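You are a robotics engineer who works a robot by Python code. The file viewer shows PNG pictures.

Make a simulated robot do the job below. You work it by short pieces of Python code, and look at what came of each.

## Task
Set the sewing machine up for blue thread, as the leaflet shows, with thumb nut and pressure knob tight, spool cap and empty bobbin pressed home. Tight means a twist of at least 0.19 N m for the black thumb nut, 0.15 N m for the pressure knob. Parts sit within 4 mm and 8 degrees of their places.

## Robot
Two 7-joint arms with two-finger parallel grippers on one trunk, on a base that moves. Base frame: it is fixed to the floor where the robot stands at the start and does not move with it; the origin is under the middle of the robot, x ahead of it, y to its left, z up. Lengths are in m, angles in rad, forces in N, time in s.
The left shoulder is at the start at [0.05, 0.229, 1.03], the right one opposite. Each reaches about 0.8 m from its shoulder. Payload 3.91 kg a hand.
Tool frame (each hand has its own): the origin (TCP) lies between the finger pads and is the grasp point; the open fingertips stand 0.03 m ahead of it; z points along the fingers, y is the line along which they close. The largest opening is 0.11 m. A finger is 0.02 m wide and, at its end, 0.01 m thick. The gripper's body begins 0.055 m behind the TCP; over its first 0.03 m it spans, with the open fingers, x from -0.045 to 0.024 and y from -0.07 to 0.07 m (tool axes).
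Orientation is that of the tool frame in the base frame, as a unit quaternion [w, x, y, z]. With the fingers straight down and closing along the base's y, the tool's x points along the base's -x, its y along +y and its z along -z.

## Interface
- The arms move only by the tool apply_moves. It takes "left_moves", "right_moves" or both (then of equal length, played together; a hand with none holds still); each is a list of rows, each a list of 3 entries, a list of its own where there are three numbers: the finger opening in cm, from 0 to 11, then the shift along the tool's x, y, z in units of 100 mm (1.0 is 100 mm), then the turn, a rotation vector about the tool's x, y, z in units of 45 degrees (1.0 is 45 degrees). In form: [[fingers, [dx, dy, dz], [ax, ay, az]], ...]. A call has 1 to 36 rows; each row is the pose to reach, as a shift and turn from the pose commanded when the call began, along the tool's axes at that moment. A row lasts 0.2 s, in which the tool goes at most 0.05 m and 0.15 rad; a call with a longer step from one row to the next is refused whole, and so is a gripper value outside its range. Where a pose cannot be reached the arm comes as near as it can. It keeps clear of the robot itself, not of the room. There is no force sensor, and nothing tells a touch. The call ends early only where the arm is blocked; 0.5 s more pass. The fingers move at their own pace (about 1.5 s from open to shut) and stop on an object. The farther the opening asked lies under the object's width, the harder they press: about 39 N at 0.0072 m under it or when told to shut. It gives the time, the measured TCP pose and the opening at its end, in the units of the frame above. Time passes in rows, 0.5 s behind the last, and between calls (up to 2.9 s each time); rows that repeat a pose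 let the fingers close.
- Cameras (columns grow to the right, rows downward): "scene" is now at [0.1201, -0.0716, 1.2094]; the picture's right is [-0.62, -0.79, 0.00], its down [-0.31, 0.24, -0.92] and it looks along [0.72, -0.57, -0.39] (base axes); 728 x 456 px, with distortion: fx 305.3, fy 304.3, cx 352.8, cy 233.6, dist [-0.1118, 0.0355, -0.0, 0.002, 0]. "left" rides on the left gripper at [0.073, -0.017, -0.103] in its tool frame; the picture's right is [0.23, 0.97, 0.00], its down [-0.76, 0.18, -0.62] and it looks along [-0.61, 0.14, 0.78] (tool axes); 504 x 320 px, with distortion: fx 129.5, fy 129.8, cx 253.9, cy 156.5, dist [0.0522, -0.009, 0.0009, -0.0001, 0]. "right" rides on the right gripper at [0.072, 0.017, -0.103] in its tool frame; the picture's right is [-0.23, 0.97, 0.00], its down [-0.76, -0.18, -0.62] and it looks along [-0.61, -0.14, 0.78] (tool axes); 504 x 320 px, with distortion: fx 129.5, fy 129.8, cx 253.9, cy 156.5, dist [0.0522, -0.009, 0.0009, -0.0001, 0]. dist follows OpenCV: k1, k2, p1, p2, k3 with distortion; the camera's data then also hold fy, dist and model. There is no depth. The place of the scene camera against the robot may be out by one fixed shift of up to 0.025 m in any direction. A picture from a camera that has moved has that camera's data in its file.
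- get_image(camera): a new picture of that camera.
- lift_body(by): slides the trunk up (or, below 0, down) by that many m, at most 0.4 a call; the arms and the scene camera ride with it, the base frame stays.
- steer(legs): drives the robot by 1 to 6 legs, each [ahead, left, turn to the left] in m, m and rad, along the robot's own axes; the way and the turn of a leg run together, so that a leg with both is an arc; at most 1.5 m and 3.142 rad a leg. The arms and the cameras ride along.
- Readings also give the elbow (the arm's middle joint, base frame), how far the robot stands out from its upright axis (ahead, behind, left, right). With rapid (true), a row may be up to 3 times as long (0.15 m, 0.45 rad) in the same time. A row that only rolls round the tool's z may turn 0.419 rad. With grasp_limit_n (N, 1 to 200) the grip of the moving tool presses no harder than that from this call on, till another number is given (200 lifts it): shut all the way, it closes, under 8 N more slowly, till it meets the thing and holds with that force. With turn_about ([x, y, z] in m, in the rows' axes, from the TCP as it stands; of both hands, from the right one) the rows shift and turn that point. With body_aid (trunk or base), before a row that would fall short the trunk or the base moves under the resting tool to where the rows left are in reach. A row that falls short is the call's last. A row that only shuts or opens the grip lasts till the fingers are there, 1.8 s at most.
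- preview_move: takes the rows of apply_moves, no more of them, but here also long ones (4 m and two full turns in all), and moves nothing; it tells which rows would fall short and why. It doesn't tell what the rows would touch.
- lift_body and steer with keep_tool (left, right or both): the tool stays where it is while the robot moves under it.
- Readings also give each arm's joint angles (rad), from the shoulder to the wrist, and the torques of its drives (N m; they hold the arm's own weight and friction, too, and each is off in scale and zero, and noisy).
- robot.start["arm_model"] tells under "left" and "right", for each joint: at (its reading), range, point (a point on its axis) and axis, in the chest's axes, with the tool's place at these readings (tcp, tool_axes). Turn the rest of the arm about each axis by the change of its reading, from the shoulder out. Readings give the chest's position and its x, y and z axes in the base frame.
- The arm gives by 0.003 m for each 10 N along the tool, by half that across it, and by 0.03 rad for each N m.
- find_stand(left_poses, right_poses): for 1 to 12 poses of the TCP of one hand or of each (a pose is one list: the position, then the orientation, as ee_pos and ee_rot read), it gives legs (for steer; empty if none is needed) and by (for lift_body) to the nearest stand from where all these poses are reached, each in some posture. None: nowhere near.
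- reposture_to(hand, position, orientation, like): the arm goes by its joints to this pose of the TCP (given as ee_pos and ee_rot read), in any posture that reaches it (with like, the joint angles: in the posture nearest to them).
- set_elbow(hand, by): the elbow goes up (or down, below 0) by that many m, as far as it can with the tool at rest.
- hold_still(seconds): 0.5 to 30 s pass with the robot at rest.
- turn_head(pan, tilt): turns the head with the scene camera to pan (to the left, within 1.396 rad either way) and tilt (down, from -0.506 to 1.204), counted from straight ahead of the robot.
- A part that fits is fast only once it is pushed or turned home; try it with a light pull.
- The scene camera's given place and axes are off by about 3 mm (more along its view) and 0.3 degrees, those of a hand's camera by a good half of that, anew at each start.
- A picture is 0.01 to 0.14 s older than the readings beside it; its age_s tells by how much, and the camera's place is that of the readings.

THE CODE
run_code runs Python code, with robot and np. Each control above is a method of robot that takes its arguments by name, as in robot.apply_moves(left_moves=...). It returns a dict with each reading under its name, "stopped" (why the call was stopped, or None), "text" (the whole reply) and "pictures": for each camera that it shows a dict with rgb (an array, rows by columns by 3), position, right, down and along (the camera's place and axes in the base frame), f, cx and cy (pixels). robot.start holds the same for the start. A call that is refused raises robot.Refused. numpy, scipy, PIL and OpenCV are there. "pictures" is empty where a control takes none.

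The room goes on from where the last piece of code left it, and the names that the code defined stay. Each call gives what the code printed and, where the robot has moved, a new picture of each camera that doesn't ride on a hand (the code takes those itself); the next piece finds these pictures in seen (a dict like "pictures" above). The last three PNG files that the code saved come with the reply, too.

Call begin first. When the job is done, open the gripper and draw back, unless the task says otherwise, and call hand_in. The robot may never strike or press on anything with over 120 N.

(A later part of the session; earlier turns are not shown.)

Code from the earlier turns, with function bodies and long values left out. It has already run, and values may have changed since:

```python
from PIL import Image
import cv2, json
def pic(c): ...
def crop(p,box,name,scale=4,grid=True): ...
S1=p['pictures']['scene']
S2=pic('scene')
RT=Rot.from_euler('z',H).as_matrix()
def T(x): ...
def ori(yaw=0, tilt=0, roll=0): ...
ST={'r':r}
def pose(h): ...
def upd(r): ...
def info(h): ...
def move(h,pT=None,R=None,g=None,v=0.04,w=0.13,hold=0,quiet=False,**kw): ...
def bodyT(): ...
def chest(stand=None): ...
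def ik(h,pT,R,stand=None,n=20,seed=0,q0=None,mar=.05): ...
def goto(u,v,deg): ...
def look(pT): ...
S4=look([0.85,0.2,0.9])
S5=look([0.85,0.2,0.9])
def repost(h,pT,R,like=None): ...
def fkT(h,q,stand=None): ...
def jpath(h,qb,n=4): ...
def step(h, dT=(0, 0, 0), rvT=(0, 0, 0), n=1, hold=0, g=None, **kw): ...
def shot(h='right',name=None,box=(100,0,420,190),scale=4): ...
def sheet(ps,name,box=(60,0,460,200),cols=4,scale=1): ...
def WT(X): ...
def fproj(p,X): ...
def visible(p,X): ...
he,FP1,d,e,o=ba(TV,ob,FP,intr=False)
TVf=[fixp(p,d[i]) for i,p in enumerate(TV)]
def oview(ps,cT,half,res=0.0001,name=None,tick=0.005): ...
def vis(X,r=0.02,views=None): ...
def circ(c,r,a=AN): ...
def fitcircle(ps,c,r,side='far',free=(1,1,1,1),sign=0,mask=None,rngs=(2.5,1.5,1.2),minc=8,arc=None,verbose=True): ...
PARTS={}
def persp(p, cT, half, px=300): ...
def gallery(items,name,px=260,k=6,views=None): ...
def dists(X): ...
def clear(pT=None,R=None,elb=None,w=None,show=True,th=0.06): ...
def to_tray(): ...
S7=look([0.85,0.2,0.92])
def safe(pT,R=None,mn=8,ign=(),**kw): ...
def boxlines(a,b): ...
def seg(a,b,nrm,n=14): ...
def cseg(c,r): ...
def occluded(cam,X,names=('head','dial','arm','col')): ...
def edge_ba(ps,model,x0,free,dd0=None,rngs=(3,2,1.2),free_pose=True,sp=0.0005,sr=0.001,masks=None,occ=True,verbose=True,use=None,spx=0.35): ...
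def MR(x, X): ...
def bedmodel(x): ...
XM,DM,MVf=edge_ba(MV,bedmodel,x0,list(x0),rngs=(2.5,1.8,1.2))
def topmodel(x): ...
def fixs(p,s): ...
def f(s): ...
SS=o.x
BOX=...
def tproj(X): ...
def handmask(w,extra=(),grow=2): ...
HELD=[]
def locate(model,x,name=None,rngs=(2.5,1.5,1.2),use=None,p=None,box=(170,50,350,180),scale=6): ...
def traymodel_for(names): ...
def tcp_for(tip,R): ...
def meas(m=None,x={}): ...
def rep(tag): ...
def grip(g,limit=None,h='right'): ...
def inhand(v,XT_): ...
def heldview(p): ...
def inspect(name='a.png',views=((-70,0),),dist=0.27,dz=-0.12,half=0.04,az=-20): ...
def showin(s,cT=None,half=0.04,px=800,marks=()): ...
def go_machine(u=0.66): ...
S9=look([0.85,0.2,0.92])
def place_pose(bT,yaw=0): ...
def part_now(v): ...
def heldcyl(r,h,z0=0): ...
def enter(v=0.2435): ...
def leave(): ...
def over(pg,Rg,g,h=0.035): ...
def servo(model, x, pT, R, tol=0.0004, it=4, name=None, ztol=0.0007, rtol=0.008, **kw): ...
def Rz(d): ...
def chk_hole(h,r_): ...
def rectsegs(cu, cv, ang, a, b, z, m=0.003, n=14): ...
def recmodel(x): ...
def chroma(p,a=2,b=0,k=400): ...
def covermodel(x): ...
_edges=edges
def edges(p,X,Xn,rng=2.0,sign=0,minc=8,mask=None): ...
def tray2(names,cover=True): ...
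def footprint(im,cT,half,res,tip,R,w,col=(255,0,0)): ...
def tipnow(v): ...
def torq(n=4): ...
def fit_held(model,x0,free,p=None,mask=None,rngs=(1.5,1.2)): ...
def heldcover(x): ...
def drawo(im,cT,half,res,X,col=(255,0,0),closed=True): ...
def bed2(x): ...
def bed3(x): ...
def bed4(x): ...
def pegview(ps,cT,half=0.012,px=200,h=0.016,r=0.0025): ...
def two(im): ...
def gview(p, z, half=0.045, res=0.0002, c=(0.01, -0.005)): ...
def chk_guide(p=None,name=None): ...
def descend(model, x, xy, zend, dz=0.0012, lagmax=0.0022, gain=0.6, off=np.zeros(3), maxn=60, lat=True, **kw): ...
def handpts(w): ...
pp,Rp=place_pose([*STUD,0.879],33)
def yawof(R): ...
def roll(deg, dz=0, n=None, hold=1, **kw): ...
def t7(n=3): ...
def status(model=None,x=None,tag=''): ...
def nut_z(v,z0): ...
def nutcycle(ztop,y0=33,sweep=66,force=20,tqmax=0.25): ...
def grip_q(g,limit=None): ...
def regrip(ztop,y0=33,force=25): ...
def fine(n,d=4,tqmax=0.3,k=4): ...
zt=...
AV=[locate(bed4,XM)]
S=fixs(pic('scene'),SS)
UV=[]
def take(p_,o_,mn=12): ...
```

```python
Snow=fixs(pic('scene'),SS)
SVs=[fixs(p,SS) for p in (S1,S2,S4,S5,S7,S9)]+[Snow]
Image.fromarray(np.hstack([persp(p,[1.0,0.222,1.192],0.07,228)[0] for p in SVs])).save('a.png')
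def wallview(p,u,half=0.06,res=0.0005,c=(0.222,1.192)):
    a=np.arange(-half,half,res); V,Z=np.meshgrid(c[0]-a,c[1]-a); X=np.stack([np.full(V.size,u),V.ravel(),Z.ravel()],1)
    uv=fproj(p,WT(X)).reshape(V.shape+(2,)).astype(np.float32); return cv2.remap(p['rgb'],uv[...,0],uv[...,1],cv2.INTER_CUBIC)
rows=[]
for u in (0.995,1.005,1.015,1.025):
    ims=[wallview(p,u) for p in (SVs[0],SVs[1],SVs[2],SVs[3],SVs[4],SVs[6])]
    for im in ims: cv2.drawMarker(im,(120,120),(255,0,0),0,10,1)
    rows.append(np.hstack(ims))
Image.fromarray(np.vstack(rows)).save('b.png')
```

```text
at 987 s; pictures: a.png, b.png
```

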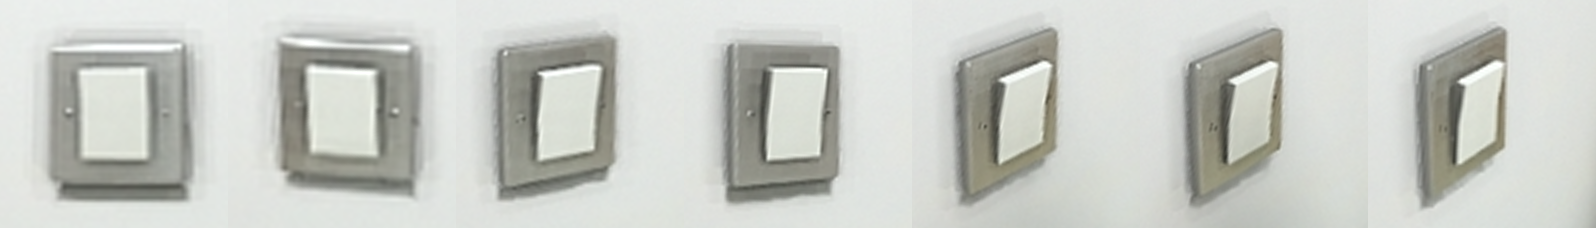

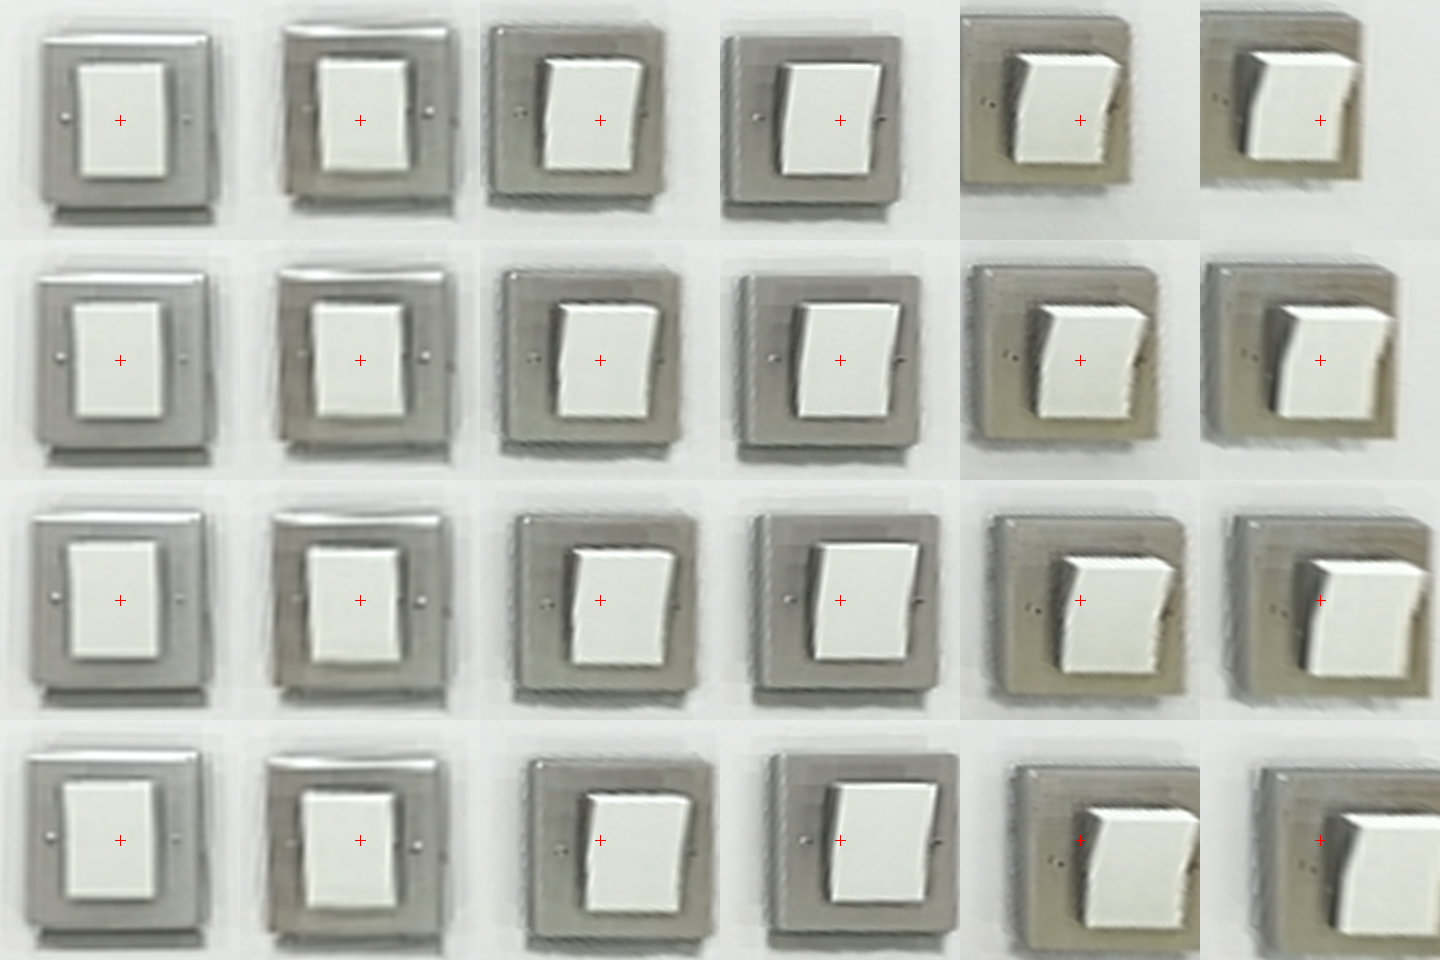

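```python
BOX['wall']=([1.008,-2,0],[1.2,2,3]); BOX['switch']=([0.995,0.175,1.148],[1.1,0.265,1.238])
def top2(x):
    C={k:c for k,c in bed4(XM).items()}
    C['wind']=(*cseg([x['du'],x['dv'],x['dz']],x['dr']),1,'far',10)
    C['windb']=(*cseg([x['du'],x['dv'],x['dzb']],x['dr']),1,'near',10)
    C['knob']=(*cseg([x['ku'],x['kv'],x['kz']],x['kr']),2,'far',8)
    C['knobb']=(*cseg([x['ku'],x['kv'],x['dzb']],x['kr']),2,'near',8)
    C['nut']=(*cseg([x['nu'],x['nv'],x['nz']],x['nr']),1,'far',10)
    return C
def green(p):
    q=dict(p); im=p['rgb'].astype(float)+5; g=np.clip((im[...,1]/im[...,0]-0.8)*400,0,255); q['rgb']=np.dstack([g]*3).astype(np.uint8); return q
def edges(p,X,Xn,rng=2.0,sign=0,minc=8,mask=None):
    if sign==-2: return _edges(chroma(p),X,Xn,rng,-1,minc,mask)
    if sign==2: return _edges(green(p),X,Xn,rng,1,minc,mask)
    return _edges(p,X,Xn,rng,sign,minc,mask)
xt=dict(du=.921,dv=-.016,dz=1.0245,dzb=1.021,dr=.0074,ku=.9192,kv=.244,kz=1.023,kr=.0075,nu=.8243,nv=.1605,nz=.875,nr=.0122)
XT,DU,UVf=edge_ba(UV,top2,xt,list(xt),rngs=(2.5,1.5,1.2))
print((DU*1000).round(1).T)
def two2(ps,cT,half=0.012,k=7):
    ps=[p for p in ps if visible(p,cT)]; im=pegview(ps,np.array(cT),half); n=len(ps); rows=int(np.ceil(n/k))
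    im=np.hstack([im,np.zeros((200,200*(rows*k-n),3),np.uint8)]); return np.vstack([im[:,200*k*i:200*k*(i+1)] for i in range(rows)])
Image.fromarray(two2(UVf,[.9205,.0638,1.068],0.016)).save('a.png')
Image.fromarray(np.vstack([two2(UVf,[XT['du'],XT['dv'],1.030]),two2(UVf,[XT['ku'],XT['kv'],1.030])])).save('b.png')
```

```text
{'du': (np.float64(920.56), np.float64(0.09)), 'dv': (np.float64(-15.16), np.float64(0.1)), 'dz': (np.float64(1025.84), np.float64(0.17)), 'dzb': (np.float64(1022.23), np.float64(0.14)), 'dr': (np.float64(7.58), np.float64(0.04)), 'ku': (np.float64(919.65), np.float64(0.1)), 'kv': (np.float64(244.23), np.float64(0.09)), 'kz': (np.float64(1024.32), np.float64(0.2)), 'kr': (np.float64(7.11), np.float64(0.05)), 'nu': (np.float64(824.15), np.float64(0.06)), 'nv': (np.float64(160.55), np.float64(0.08)), 'nz': (np.float64(874.63), np.float64(0.28)), 'nr': (np.float64(12.72), np.float64(0.06))}
med res 0.093 n [337, 323, 261, 169, 345, 275, 152, 145, 238, 216, 137, 171, 260, 89]
[[-0.6 -0.3  0.6 -0.1  0.2  0.7  0.2  1.   0.2 -0.7 -0.3  0.5  0.2  0.1]
 [ 0.3  0.5  0.3 -0.1 -0.3  0.4  0.2 -0.2  0.5  0.6 -0.4  0.4  0.5 -0. ]
 [ 0.4  0.2 -0.4 -0.3  0.3  0.5 -0.4 -0.2 -0.2  0.  -0.8 -0.4  0.1  0. ]
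 [-0.3  0.7  0.7 -1.   0.1 -0.5 -0.8 -1.6 -0.1 -0.5  0.7 -0.1  0.2  0.1]
 [-0.4 -0.4 -0.9 -0.3  0.6  0.8 -0.2 -0.1  0.5 -0.9  0.1 -0.2  0.1 -0.2]
 [ 0.8  0.5 -1.8  0.2 -0.7  0.6 -0.6  0.5  0.1  0.6 -0.9 -0.9 -0.6 -0.1]]
at 987 s; pictures: a.png, b.png
```

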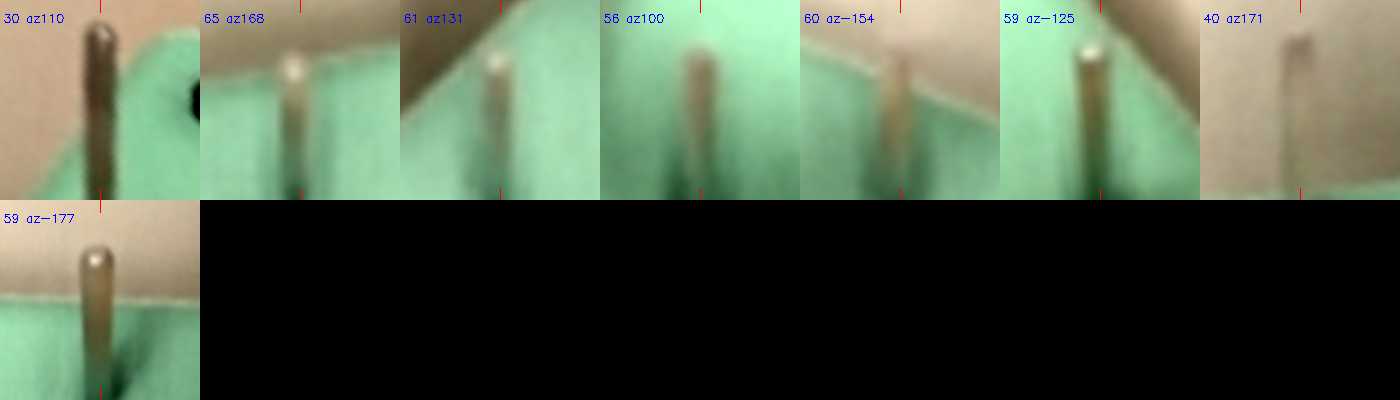

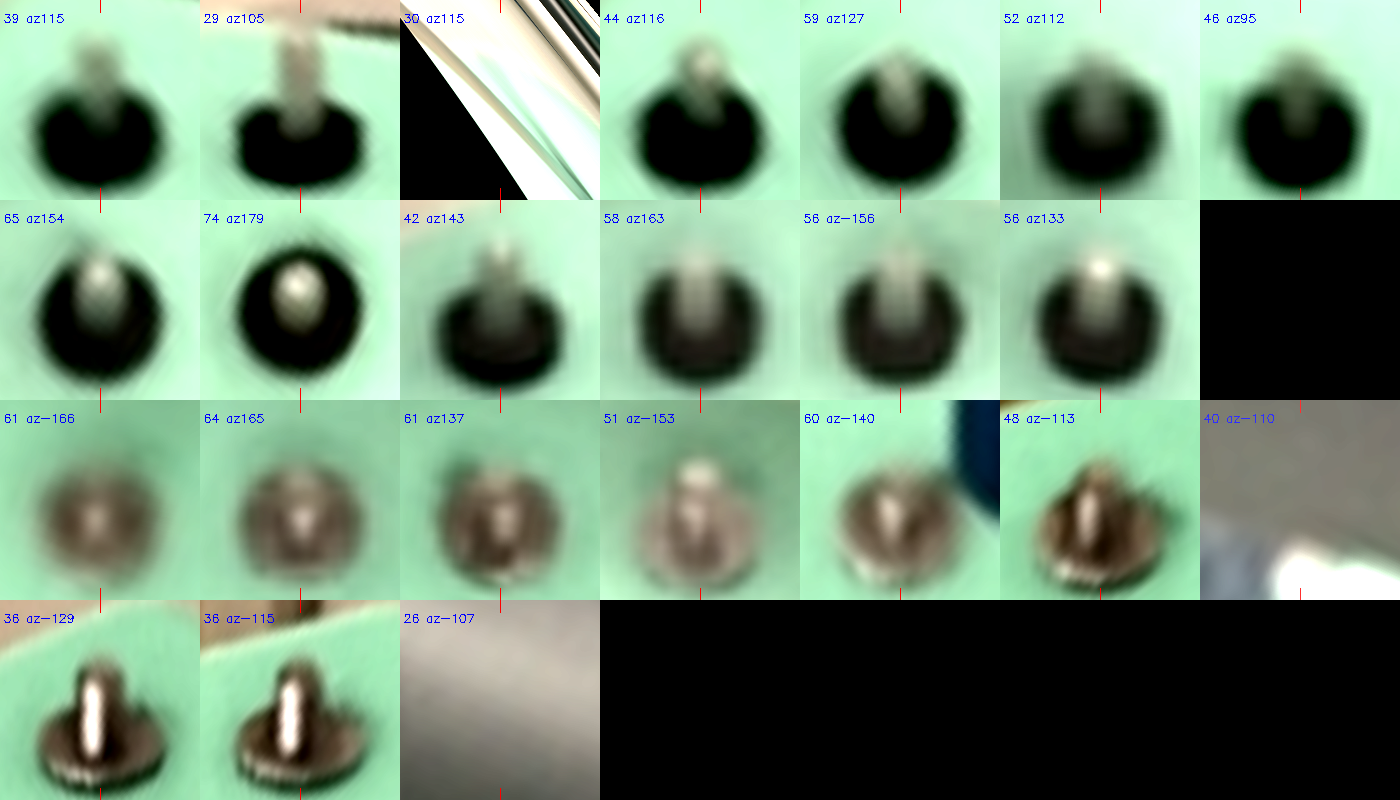

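```python
PIN=np.array([.92025,.0643]); WIND=np.array([XT['du'],XT['dv']]); KN=np.array([XT['ku'],XT['kv']])
def leave_top(hd=50,vv=-0.42):
    c,C=chest(); p=c+C@np.array([0.30,-0.42,0]); p[2]=1.21
    P,_=pose('right'); q=T(P)
    if q[2]<1.14: safe([q[0],q[1],1.15],quiet=True,ign=('pin',))
    safe(p,ori(-20,0,0),quiet=True); clear()
    (x,y),h,z=bodyT()
    goto(x,0.76,h); goto(0.11,0.76,25); goto(0.11,vv,hd); goto(0.155,vv,hd); info('right')
leave_top()
move('right',[0.80,-0.58,1.05],ori(0,0,0),g=9)
upd(robot.lift_body(by=-0.12))
FV=[]
tm=traymodel_for(['ebob','bspool','cap'])
for p_,o_ in [([0.90,-0.56,0.90],(0,0,0)),([0.89,-0.55,0.875],(0,30,0)),([0.86,-0.55,0.885],(0,10,0)),([0.90,-0.57,0.885],(-60,15,0)),([0.89,-0.54,0.885],(60,15,0)),([0.91,-0.584,0.87],(0,0,0))]:
    safe(p_,ori(*o_),hold=1,quiet=True); FV.append(locate(tm,{}))
info('right')
gallery([([0.911,-0.584,0.81],0.03),([0.8875,-0.514,0.81],0.03)],'a.png',views=FV,k=5,px=320)
```

```text
off by 0.0041 0.005
clear mm {}
body (array([0.663, 0.755]), np.float64(-12.0), 1.2829) [0.351, 0.295, 0.439, 0.6]
body (array([0.119, 0.758]), np.float64(25.8), 1.2834) [0.351, 0.295, 0.439, 0.6]
body (array([ 0.105, -0.413]), np.float64(49.1), 1.2821) [0.351, 0.295, 0.439, 0.6]
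body (array([ 0.155, -0.418]), np.float64(50.1), 1.2827) [0.351, 0.295, 0.438, 0.601]
right T [ 0.6723 -0.4541  1.2114] z [ 0.002  0.004 -1.   ] y [-0.67   0.743  0.001] w 0.1097 q [ 1.38  1.64 -0.96  2.1   1.8  -1.92  0.65] elb [ 0.602 -0.728  1.294]
right T [ 0.8016 -0.5813  1.0487] z [-0.001 -0.004 -1.   ] y [ 0.002  1.    -0.004] w 0.0899 q [ 1.1   1.8  -1.35  1.65  1.66 -1.33  0.72] elb [ 0.57  -0.761  1.306]
off by 0.0033 0.006
off by 0.0035 0.007
off by 0.0041 0.008
right T [ 0.9097 -0.5854  0.872 ] z [-0.004  0.001 -1.   ] y [0.005 1.    0.001] w 0.0899 q [ 1.02  1.31 -1.52  0.8   1.83 -1.13  0.31] elb [ 0.643 -0.651  1.188]
at 1023 s; pictures: scene, a.png
```

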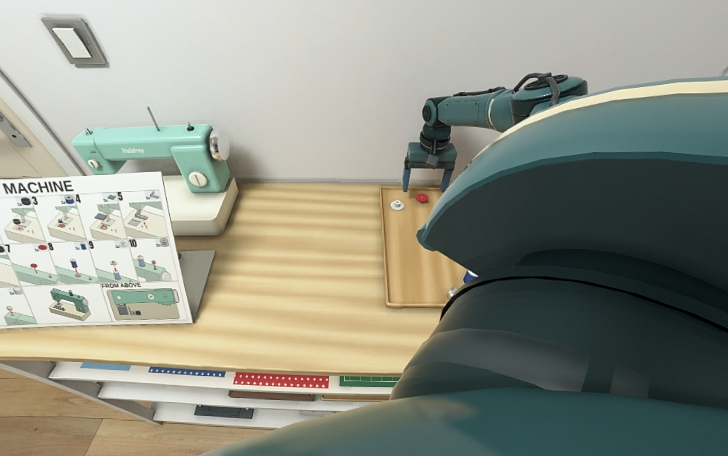

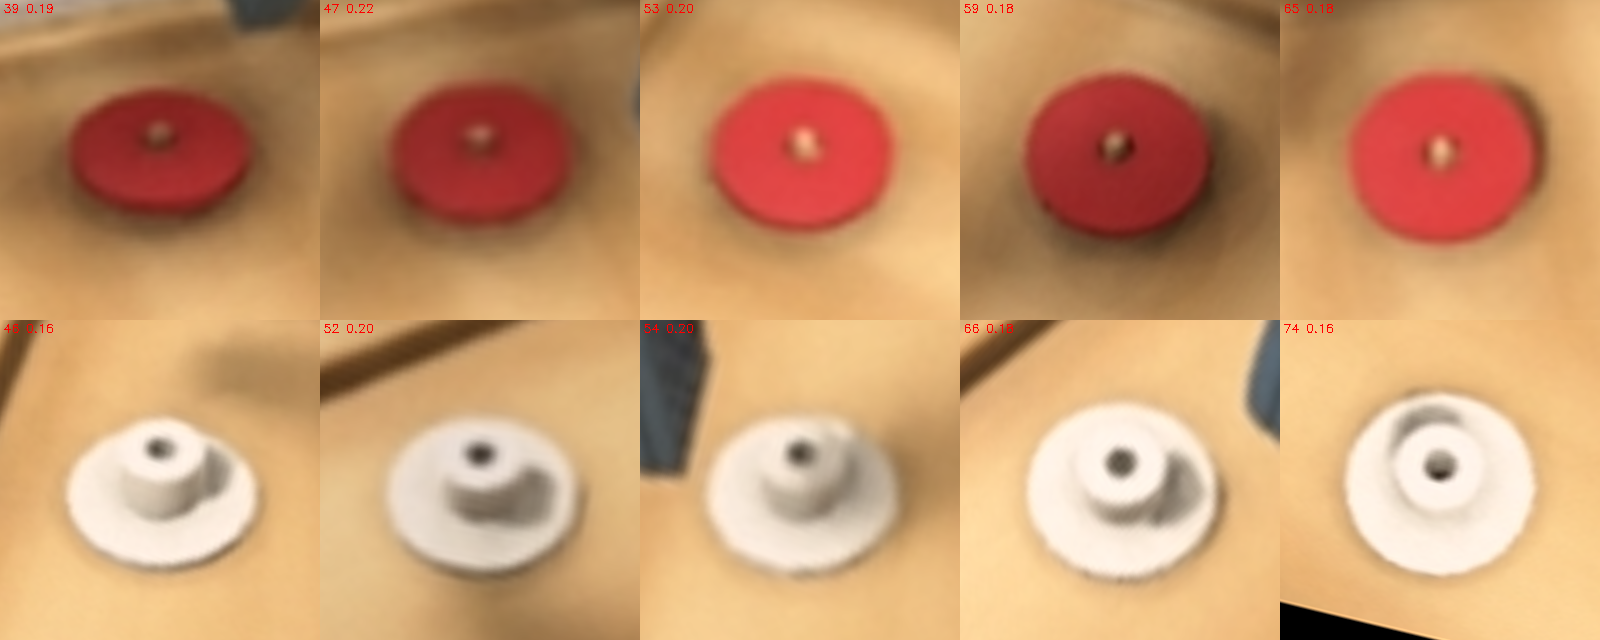

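```python
def red(p):
    q=dict(p); im=p['rgb'].astype(float)+5; g=np.clip((im[...,1]/im[...,0]-0.2)*400,0,255); q['rgb']=np.dstack([g]*3).astype(np.uint8); return q
rv_=[red(p) for p in FV+TVf]
ft=fitcircle(rv_,[.9109,-.5842,.814],.017,'far',sign=1)
fb=fitcircle(rv_,ft[:3]-[0,0,.003],ft[3],'near',sign=1,free=(0,0,1,0))
ch=fitcircle(FV+TVf,[.8876,-.5143,.818],.0028,'all',sign=1)
cd=fitcircle([chroma(p) for p in FV+TVf],[.8876,-.5143,.8072],.018,'far',sign=-1)
cb=fitcircle([chroma(p) for p in FV+TVf],[*cd[:2],.805],cd[3],'near',sign=-1,free=(0,0,1,0))
Image.fromarray(np.hstack([oview(vis(ch[:3],0.01,FV),ch[:3],0.02,0.0001),oview(vis(ft[:3],0.01,FV),ft[:3],0.02,0.0001)])).save('a.png')
```

```text
circle [ 910.4  -584.19  813.93   17.11] n 624 med 0.168
circle [ 910.4  -584.19  811.9    17.11] n 599 med 0.165
circle [ 887.65 -514.26  818.02    2.54] n 1174 med 0.105
circle [ 887.68 -514.38  807.08   17.99] n 659 med 0.118
circle [ 887.68 -514.38  806.61   17.99] n 616 med 0.11
at 1023 s; pictures: a.png
```

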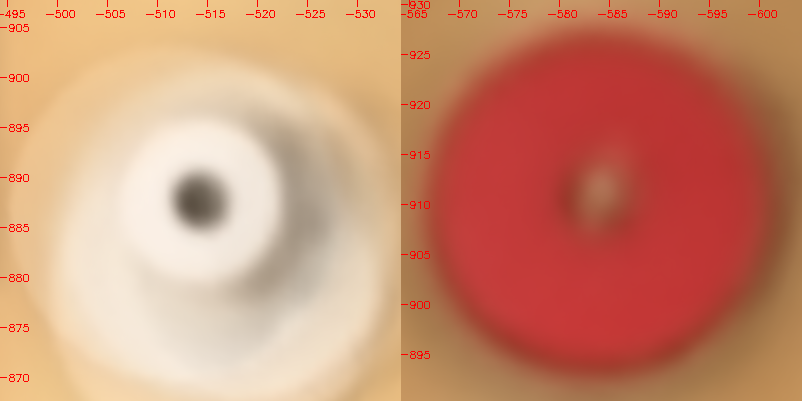

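```python
PARTS['felt']=ft; PARTS['cap']=cd; FP1['caph']=ch[:3]
def edges(p,X,Xn,rng=2.0,sign=0,minc=8,mask=None):
    if sign==-2: return _edges(chroma(p),X,Xn,rng,-1,minc,mask)
    if sign==2: return _edges(green(p),X,Xn,rng,1,minc,mask)
    if sign==3: return _edges(red(p),X,Xn,rng,1,minc,mask)
    return _edges(p,X,Xn,rng,sign,minc,mask)
def tray3(names):
    m0=traymodel_for([n for n in names if n not in('felt','cap')])
    def m(x):
        C=m0(x)
        if 'felt' in names: C['felt']=(*cseg(ft[:3],ft[3]),3,'far',10); C['feltb']=(*cseg(fb[:3],fb[3]),3,'near',10)
        if 'cap' in names: C['cap']=(*cseg(cd[:3],cd[3]),-2,'far',10); C['caph']=(*cseg(ch[:3],ch[3]),1,'all',10)
        return C
    return m
tm=tray3(['felt','cap','ebob'])
Rg=ori(0,0,0); tip=np.array([ft[0],ft[1],0.8095]); pg=tcp_for(tip,Rg)
grip_q(4.2)
v=servo(tm,{},pg+[0,0,0.012],Rg,tol=0.0005,it=3)
v=servo(tm,{},pg,Rg,tol=0.0004,it=6,rtol=0.005)
grip(0,10)
v1=locate(tray3(['cap','ebob']),{},name='a.png'); print((tipnow(v1)*1000).round(2),(tip*1000).round(2))
def feltfit(v,c,z0):
    M=handmask(v['w'],grow=1)
    def m(x): return {'t':(*cseg([x['u'],x['v'],z0+.0026],ft[3]),3,'far',10),'b':(*cseg([x['u'],x['v'],z0+.0006],ft[3]),3,'near',10)}
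    return m,M
a=fitcircle([red(v1)],ft[:3],ft[3],'far',sign=1,free=(1,1,0,0),mask=v1['mask']); b=fitcircle([red(v1)],fb[:3],ft[3],'near',sign=1,free=(1,1,0,0),mask=v1['mask'])
IH={'b':inhand(v1,[(a[0]+b[0])/2,(a[1]+b[1])/2,.8113]),'R':v1['tool'][1].T@RT}; print(IH['b']*1000)
```

```text
err mm [  0.48   0.14 -20.06] mrad [-3.4 -4.5  2.1] corr [-0.3  0.9 -0.8]
 err mm [0.29 0.23 0.7 ] mrad [-3.1 -3.9  3.7] corr [-0.5  0.9  0.2]
 err mm [  0.29   0.29 -11.21] mrad [-2.8 -3.9  3.8] corr [-0.5  0.8  0.1]
 err mm [ 0.16  0.39 -0.1 ] mrad [-3.4 -2.4  2.9] corr [-0.6  1.2 -0.4]
 err mm [ 0.19  0.24 -0.19] mrad [-3.6 -2.6  3.2] corr [-0.5  1.2 -0.4]
width 0.0333
[ 910.37 -584.52  809.9 ] [ 910.4  -584.19  809.5 ]
circle [ 910.67 -585.29  813.93   17.11] n 18 med 0.078
circle [ 910.65 -584.35  811.9    17.11] n 18 med 0.03
[-0.28354847 -0.29290229 28.59497177]
at 1030 s; pictures: scene, a.png
```

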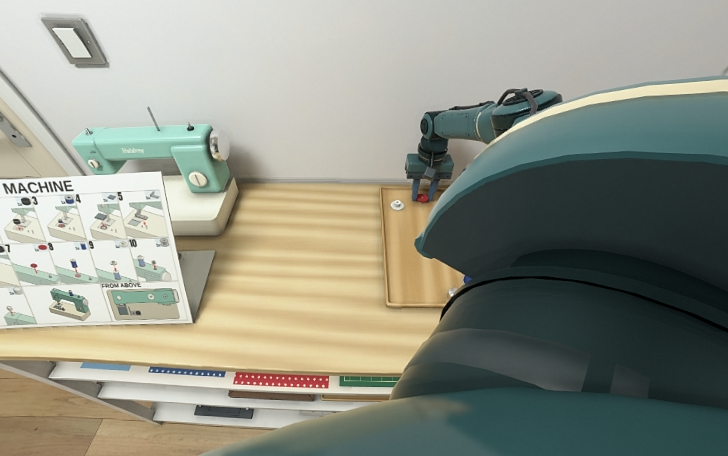

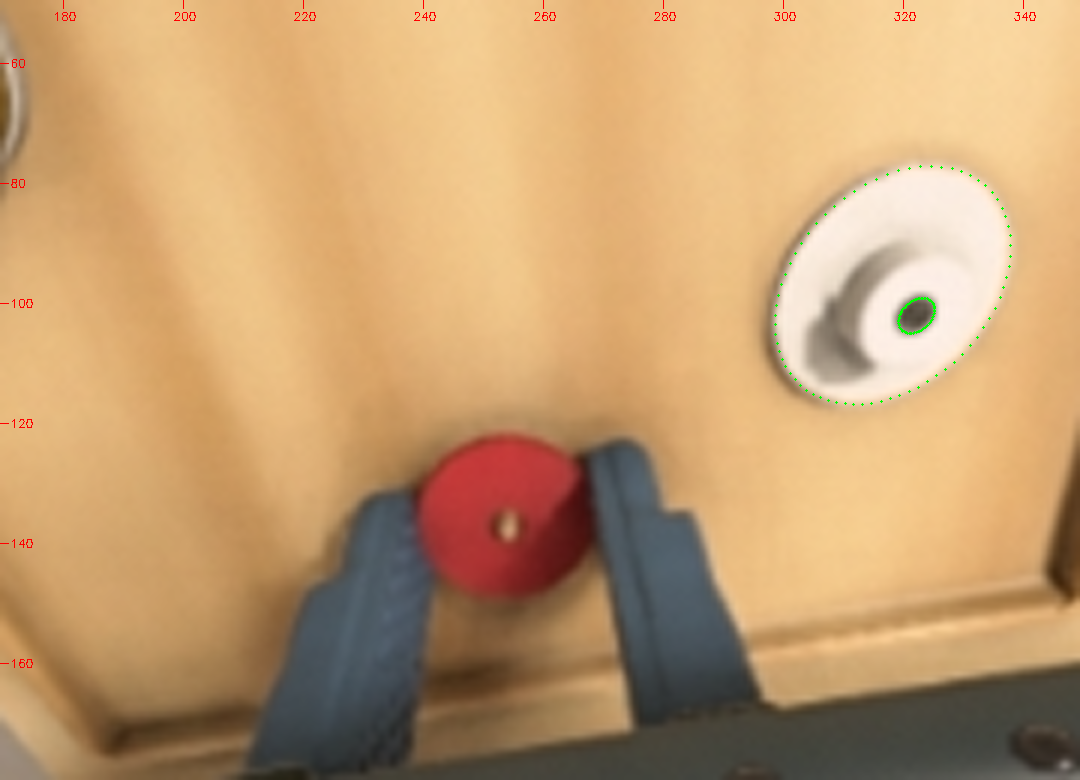

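```python
IH['b'][1]=0.0002
def chk_felt(name=None,p=None):
    p=p or shot(); hv=heldview(p); M=handmask(p['w'],grow=1); q=red(hv)
    fitcircle([q],[0,0,.0026],ft[3],'far',sign=1,free=(1,1,0,0),mask=M); fitcircle([q],[0,0,.0006],ft[3],'near',sign=1,free=(1,1,0,0),mask=M)
    fitcircle([q],[0,0,.0013],.003,'all',sign=-1,free=(1,1,0,1),mask=False)
    if name:
        im=oview([hv],[0,0,.0026],0.025,0.0001); drawo(im,[0,0],0.025,0.0001,circ([0,0,0],.0171)); drawo(im,[0,0],0.025,0.0001,circ([0,0,0],.0035)); Image.fromarray(im).save(name)
step('right',(0,0,0.008),n=6,hold=1); chk_felt()
step('right',(0,0,0.03),n=4,hold=1); chk_felt('a.png')
move('right',[0.80,-0.56,1.0],Rg,quiet=True)
upd(robot.lift_body(by=0.12))
move('right',[0.70,-0.50,1.2],ori(30,0,0),quiet=True)
I1=inspect(views=((-88,0),),dz=-0.07)
Image.fromarray(np.hstack([showin(s,half=0.03,px=700) for s in I1])).save('b.png'); info('right')
```

```text
circle [-0.06 -1.47  2.6  17.11] n 19 med 0.082
circle [-0.05 -0.09  0.6  17.11] n 20 med 0.048
circle [ 0.12 -0.06  1.3   1.29] n 72 med 0.12
circle [-0.63 -0.98  2.6  17.11] n 19 med 0.101
circle [ 0.15  0.04  0.6  17.11] n 20 med 0.123
circle [0.16 0.09 1.3  2.38] n 72 med 0.054
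off by 0.0246 0.085
elev 19.1 dist 0.271
right T [ 0.5106 -0.2171  1.3995] z [-0.01   0.003 -1.   ] y [ 0.8    0.6   -0.006] w 0.0333 q [-0.8   2.56  1.53  1.56  2.25 -1.93  2.9 ] elb [ 0.606 -0.476  1.469]
at 1043 s; pictures: scene, a.png, b.png
```

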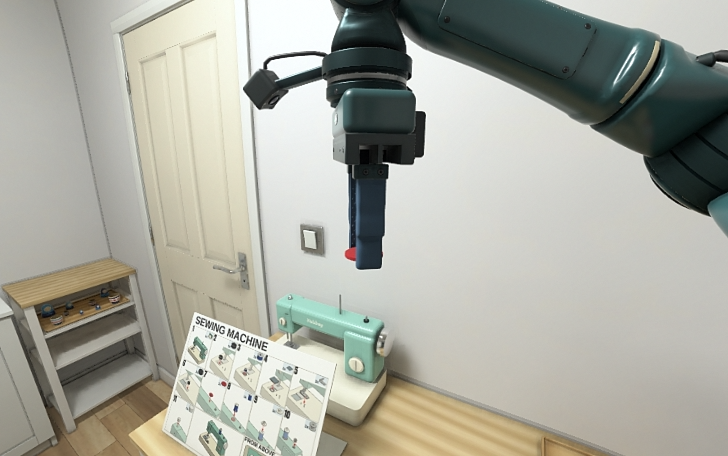

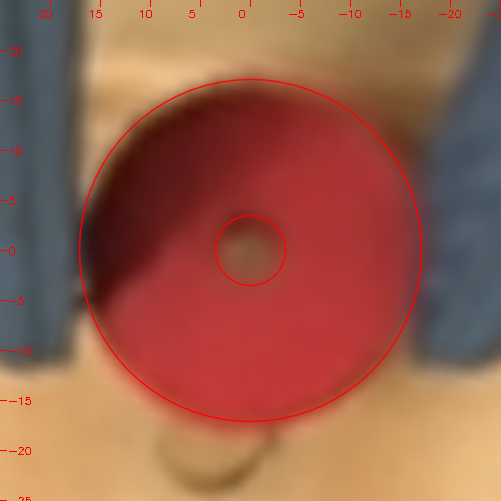

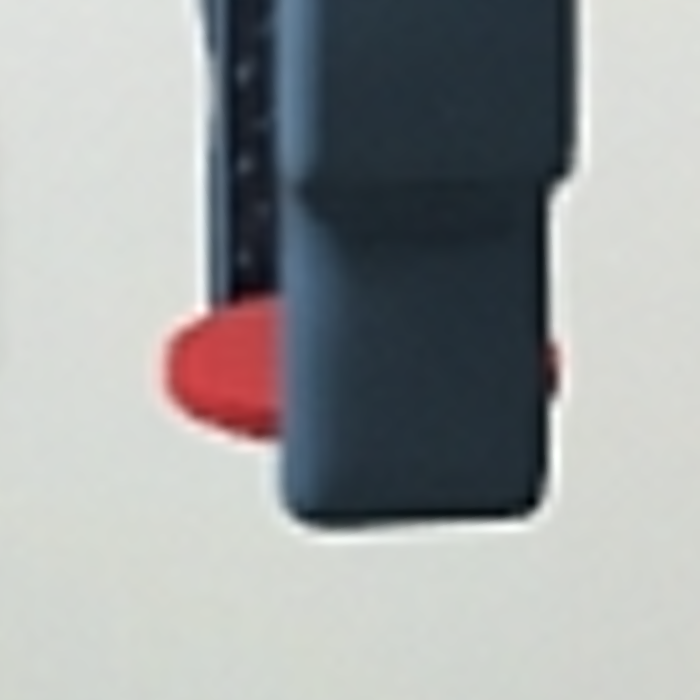

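```python
def fix_shoulder():
    c,C=chest(); p=c+C@np.array([0.36,-0.40,0]); p[2]=1.2; R=ori(bodyT()[1]+5,0,0)
    move('right',p,R)
    qa=np.array(ST['r']['right_joint angles'])
    if qa[0]>1.3 and qa[1]<1.7: return
    s=qa[0]+qa[2]
    o=ik('right',p,R,n=1,q0=np.array([1.9,1.45,s-1.9,*qa[3:]])); qb=o[0][0]; print(qa,qb)
    for t in np.linspace(0,1,6):
        pp_,RR,e,w=fkT('right',qa+(qb-qa)*t); print(round(t,1),pp_.round(3),T(RR[:,2]).round(2),e.round(2))
    return p,R,qb
res=fix_shoulder()
```

```text
off by 0.0043 0.003
right T [ 0.697  -0.3981  1.2024] z [-0.    -0.003 -1.   ] y [-0.819  0.574 -0.001] w 0.0333 q [-0.76  1.72  1.05  1.96  1.78 -1.8   0.45] elb [ 0.631 -0.68   1.322]
[-0.757  1.724  1.049  1.957  1.785 -1.796  0.449] [ 1.92469939  1.44535967 -1.59471627  1.97393338  1.74436517 -1.85285955  0.4668888 ]
0.0 [ 0.697 -0.398  1.203] [-0.   -0.01 -1.  ] [ 0.63 -0.68  1.32]
0.2 [ 0.706 -0.427  1.203] [ 0.  0. -1.] [ 0.62 -0.7   1.32]
0.4 [ 0.706 -0.437  1.194] [-0.03  0.03 -1.  ] [ 0.61 -0.71  1.3 ]
0.6 [ 0.701 -0.428  1.186] [-0.06  0.05 -1.  ] [ 0.62 -0.71  1.29]
0.8 [ 0.695 -0.41   1.188] [-0.05  0.04 -1.  ] [ 0.63 -0.69  1.29]
1.0 [ 0.693 -0.399  1.2  ] [-0. -0. -1.] [ 0.63 -0.68  1.3 ]
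at 1047 s; pictures: scene
```

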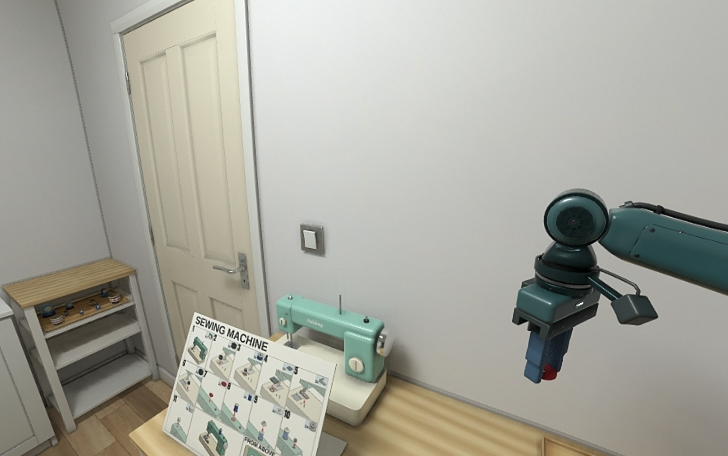

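```python
repost('right',*res)
def go_top(hd=-25,u=0.66):
    (x,y),h,z=bodyT()
    goto(0.11,y+0.02,25); goto(0.11,0.76,hd); goto(u,0.745,hd); goto(u,0.728,hd); info('right'); clear()
go_top(); look([0.9,0.1,1.03])
chk_felt()
HELD[:]=heldcyl(.0172,.003)
def top3(x):
    C=top2(x)
    return C
pp,Rp=place_pose([*PIN,1.090],0)
safe([0.88,0.10,1.17],Rp,quiet=True)
safe(pp+[0,0,0.01],Rp,hold=1);clear()
v=servo(top3,XT,pp,Rp,tol=0.0003,name='a.png',it=6,rtol=0.006)
print(part_now(v)); clear()
S=fixs(pic('scene'),SS); Image.fromarray(persp(S,[0.92,0.064,1.08],0.06,700)[0]).save('c.png')
```

```text
Traceback (most recent call last):
  File "code101", line 2, in <module>
    repost('right',*res)
    ~~~~~~^^^^^^^^^^^^^^
  File "code19", line 6, in repost
    upd(robot.reposture_to(hand=h,position=W(pT).tolist(),orientation=R2q(R),**kw)); info(h)
        ~~~~~~~~~~~~~~~~~~^^^^^^^^^^^^^^^^^^^^^^^^^^^^^^^^^^^^^^^^^^^^^^^^^^^^^^^^
Refused: it found no way there; nothing moved
at 1047 s; pictures: scene
```

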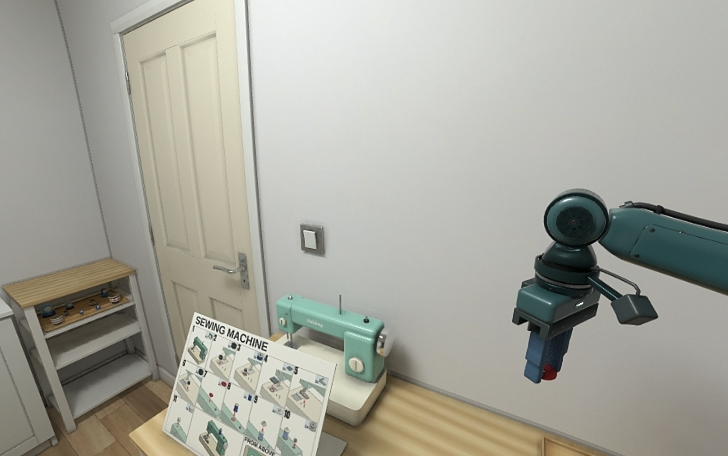

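```python
jpath('right',res[2],5)
```

```text
right T [ 0.7052 -0.4261  1.2031] z [ 0.003 -0.001 -1.   ] y [-0.767  0.642 -0.002] w 0.0333 q [-0.21  1.67  0.51  1.96  1.78 -1.8   0.46] elb [ 0.619 -0.703  1.321]
right T [ 0.7059 -0.4369  1.1923] z [-0.034  0.026 -0.999] y [-0.739  0.673  0.042] w 0.0333 q [ 0.26  1.62  0.04  1.96  1.78 -1.81  0.46] elb [ 0.608 -0.715  1.304]
right T [ 0.6998 -0.4281  1.1856] z [-0.058  0.048 -0.997] y [-0.751  0.656  0.075] w 0.0333 q [ 0.66  1.54 -0.33  1.97  1.75 -1.84  0.47] elb [ 0.62  -0.706  1.282]
right T [ 0.6944 -0.4104  1.1872] z [-0.052  0.046 -0.998] y [-0.79   0.609  0.07 ] w 0.0333 q [ 1.28  1.5  -0.95  1.97  1.75 -1.85  0.47] elb [ 0.624 -0.692  1.283]
right T [ 0.6939 -0.3982  1.2004] z [-0.    -0.003 -1.   ] y [-0.82   0.572 -0.001] w 0.0333 q [ 1.82  1.44 -1.48  1.97  1.74 -1.87  0.47] elb [ 0.634 -0.677  1.301]
at 1055 s; pictures: scene
```

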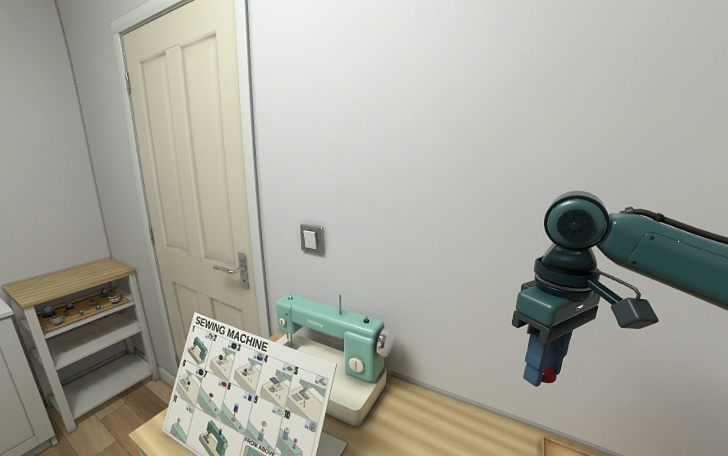

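```python
def go_top(hd=-25,u=0.66):
    (x,y),h,z=bodyT()
    goto(0.11,y+0.02,25); goto(0.11,0.76,hd); goto(u,0.745,hd); goto(u,0.728,hd); info('right'); clear()
go_top(); look([0.9,0.1,1.03])
chk_felt()
HELD[:]=heldcyl(.0172,.003)
top3=top2
pp,Rp=place_pose([*PIN,1.090],0)
safe([0.88,0.10,1.17],Rp,quiet=True)
safe(pp+[0,0,0.01],Rp,hold=1);clear()
v=servo(top3,XT,pp,Rp,tol=0.0003,name='a.png',it=6,rtol=0.006)
print(part_now(v)); clear()
S=fixs(pic('scene'),SS); Image.fromarray(persp(S,[0.92,0.064,1.08],0.06,700)[0]).save('c.png')
```

```text
body (array([ 0.113, -0.403]), np.float64(24.6), 1.283) [0.407, 0.295, 0.438, 0.595]
body (array([0.096, 0.765]), np.float64(-25.2), 1.2822) [0.407, 0.295, 0.438, 0.595]
body (array([0.664, 0.756]), np.float64(-25.3), 1.2832) [0.408, 0.295, 0.438, 0.595]
body (array([0.653, 0.721]), np.float64(-25.4), 1.2838) [0.408, 0.295, 0.438, 0.595]
right T [0.8099 0.2084 1.1988] z [-0.004 -0.002 -1.   ] y [ 0.347  0.938 -0.003] w 0.0333 q [ 1.82  1.44 -1.48  1.97  1.74 -1.87  0.47] elb [0.524 0.195 1.301]
clear mm {}
circle [-0.77  0.16  2.6  17.11] n 20 med 0.05
circle [ 0.64  0.2   0.6  17.11] n 20 med 0.116
circle [ 0.27 -0.08  1.3   3.19] n 72 med 0.061
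right T [0.9181 0.0631 1.1278] z [ 0.003 -0.006 -1.   ] y [-0.002  1.    -0.006] w 0.0333 q [ 1.65  1.05 -1.58  1.13  1.58 -1.64 -0.37] elb [0.647 0.186 1.294]
clear mm {'wall': 35, 'pin': 53}
 err mm [ 0.28  1.07 -9.47] mrad [ 6.   4.8 -5. ] corr [ 0.8 -0.   0. ]
 err mm [0.18 0.22 0.37] mrad [-2.1  2.5 -5.3] corr [-0.  -1.   0.1]
(array([0.92005958, 0.06407458, 1.08962698]), array([-0.00248495, -0.00212164,  0.99999466]))
clear mm {'wall': 34, 'pin': 44}
at 1078 s; pictures: scene, a.png, c.png
```

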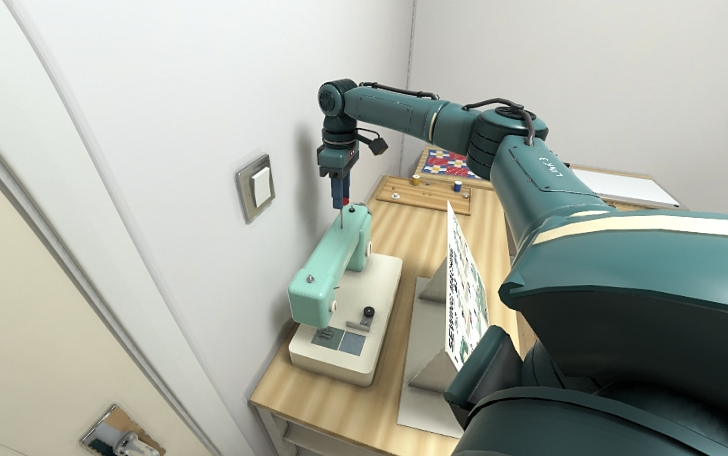

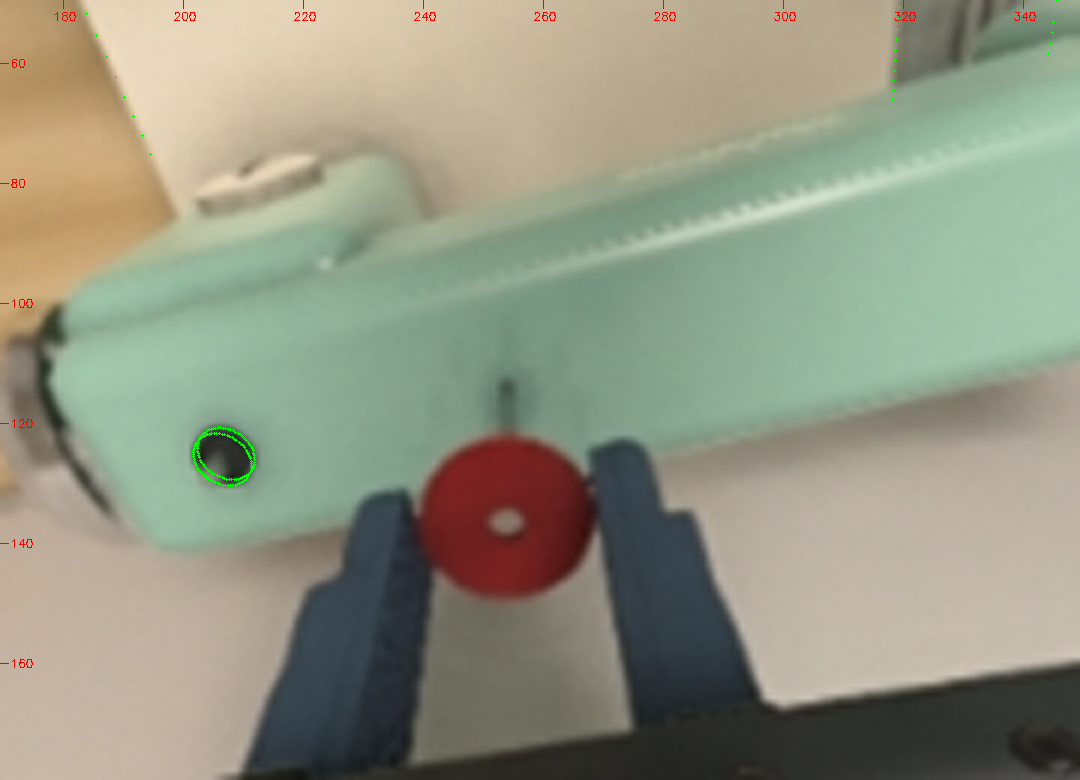

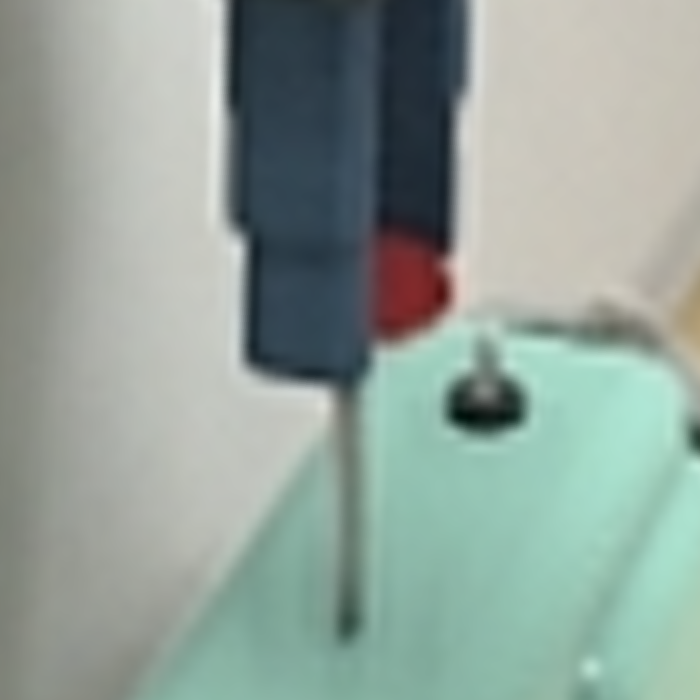

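```python
v,st=descend(top3,XT,PIN,1.072,dz=0.0013,lagmax=0.0018)
print(st,part_now(v)); crop(v,(200,100,330,175),'a.png',9); chk_felt('b.png',v)
```

```text
1089.5(0.2,0.3|0.0) 1089.9(0.2,0.0|1.7) 1087.8(-0.7,-1.2|0.9) 1086.8(0.1,0.0|1.2) 1085.8(0.1,-0.0|1.5) 1084.7(0.0,0.1|1.7) 1082.6(-0.1,0.1|0.9) 1081.8(0.1,-0.1|1.4) 1080.8(-0.0,0.0|1.7) 1079.7(0.1,0.1|1.9)
True (array([0.92014459, 0.06424059, 1.0796721 ]), array([-0.00231128, -0.00169383,  0.99999589]))
circle [-0.32 -0.7   2.6  17.11] n 20 med 0.055
circle [ 0.95  0.21  0.6  17.11] n 20 med 0.129
circle [ 0.84 -0.26  1.3   2.33] n 72 med 0.124
at 1084 s; pictures: scene, a.png, b.png
```

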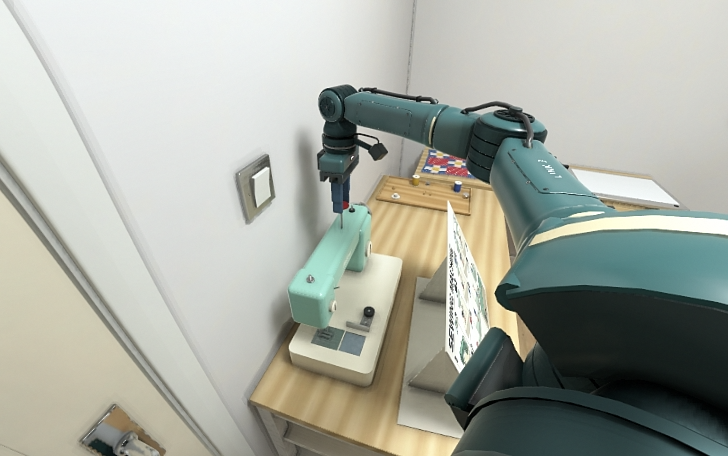

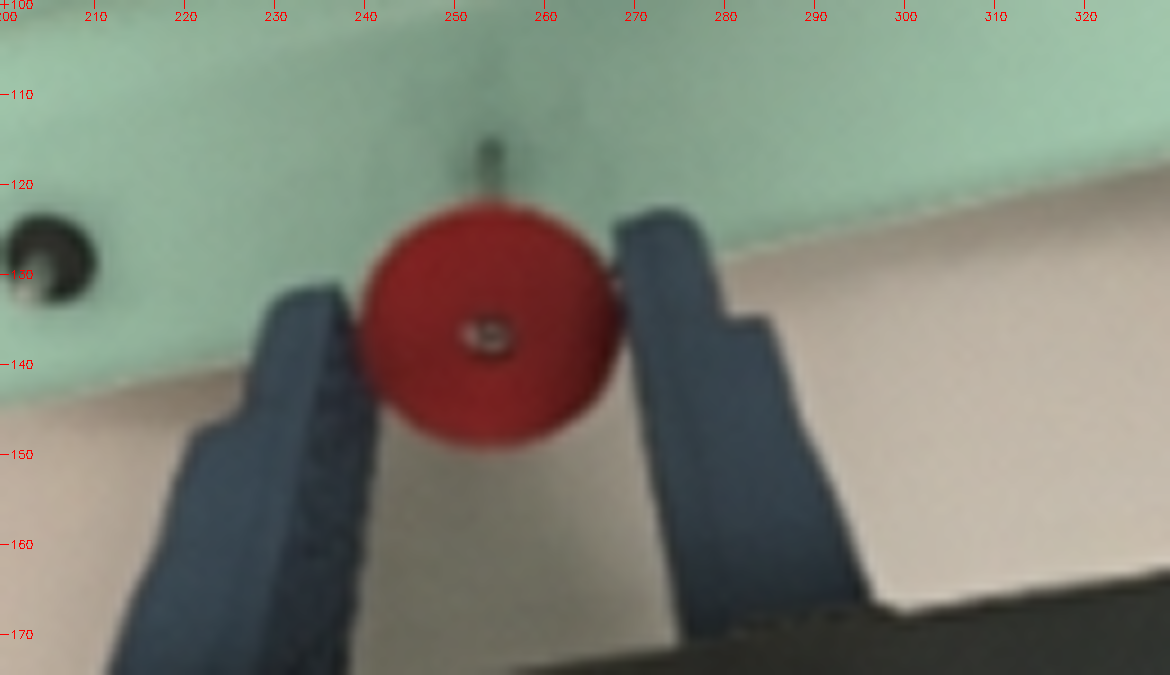

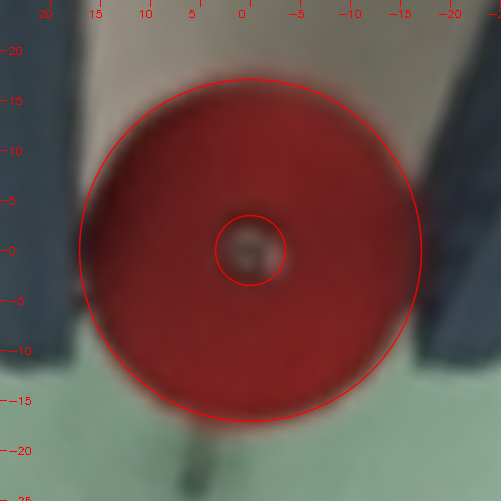

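```python
v,st=descend(top3,XT,PIN,1.070,dz=0.0015,lagmax=0.0025)
crop(v,(200,100,330,175),'a.png',9)
if not st:
    v,st=descend(top3,XT,PIN,1.0255,dz=0.003,lagmax=0.003)
print(st,part_now(v)); crop(v,(200,100,330,175),'b.png',9); clear()
```

```text
1079.6(0.0,0.1|0.0) 1078.6(0.1,0.1|0.5) 1076.3(-0.1,0.2|-0.3) 1075.5(-0.2,-0.5|0.4) 1072.8(-0.3,-0.0|-0.8) 1072.3(-0.1,0.1|0.2) 1070.8(-0.0,0.2|0.2) 1069.7(-0.1,-0.0|0.0)
1069.7(-0.1,0.0|0.0) 1066.4(-0.0,0.1|-0.2) 1063.8(-0.1,0.3|0.2) 1060.5(0.0,0.0|-0.1) 1058.0(-0.0,0.1|0.3) 1054.4(-0.1,0.2|-0.2) 1052.0(-0.1,0.2|0.4) 1048.8(-0.0,-0.1|0.2) 1046.0(-0.1,0.0|0.3) 1043.6(0.1,-0.0|0.9) 1040.7(-0.2,-0.4|1.0) 1038.1(-0.1,-0.3|1.4) 1034.9(-0.1,-0.2|1.3) 1032.5(-0.2,-0.4|1.8) 1028.1(-0.2,-0.3|0.4) 1026.0(-0.1,-0.1|0.8)
False (array([0.92032094, 0.06437317, 1.02599116]), array([-0.00746602,  0.00057306,  0.99997196]))
clear mm {'pin': 12, 'wall': 34, 'arm': 37, 'col': 50}
at 1095 s; pictures: scene, a.png, b.png
```

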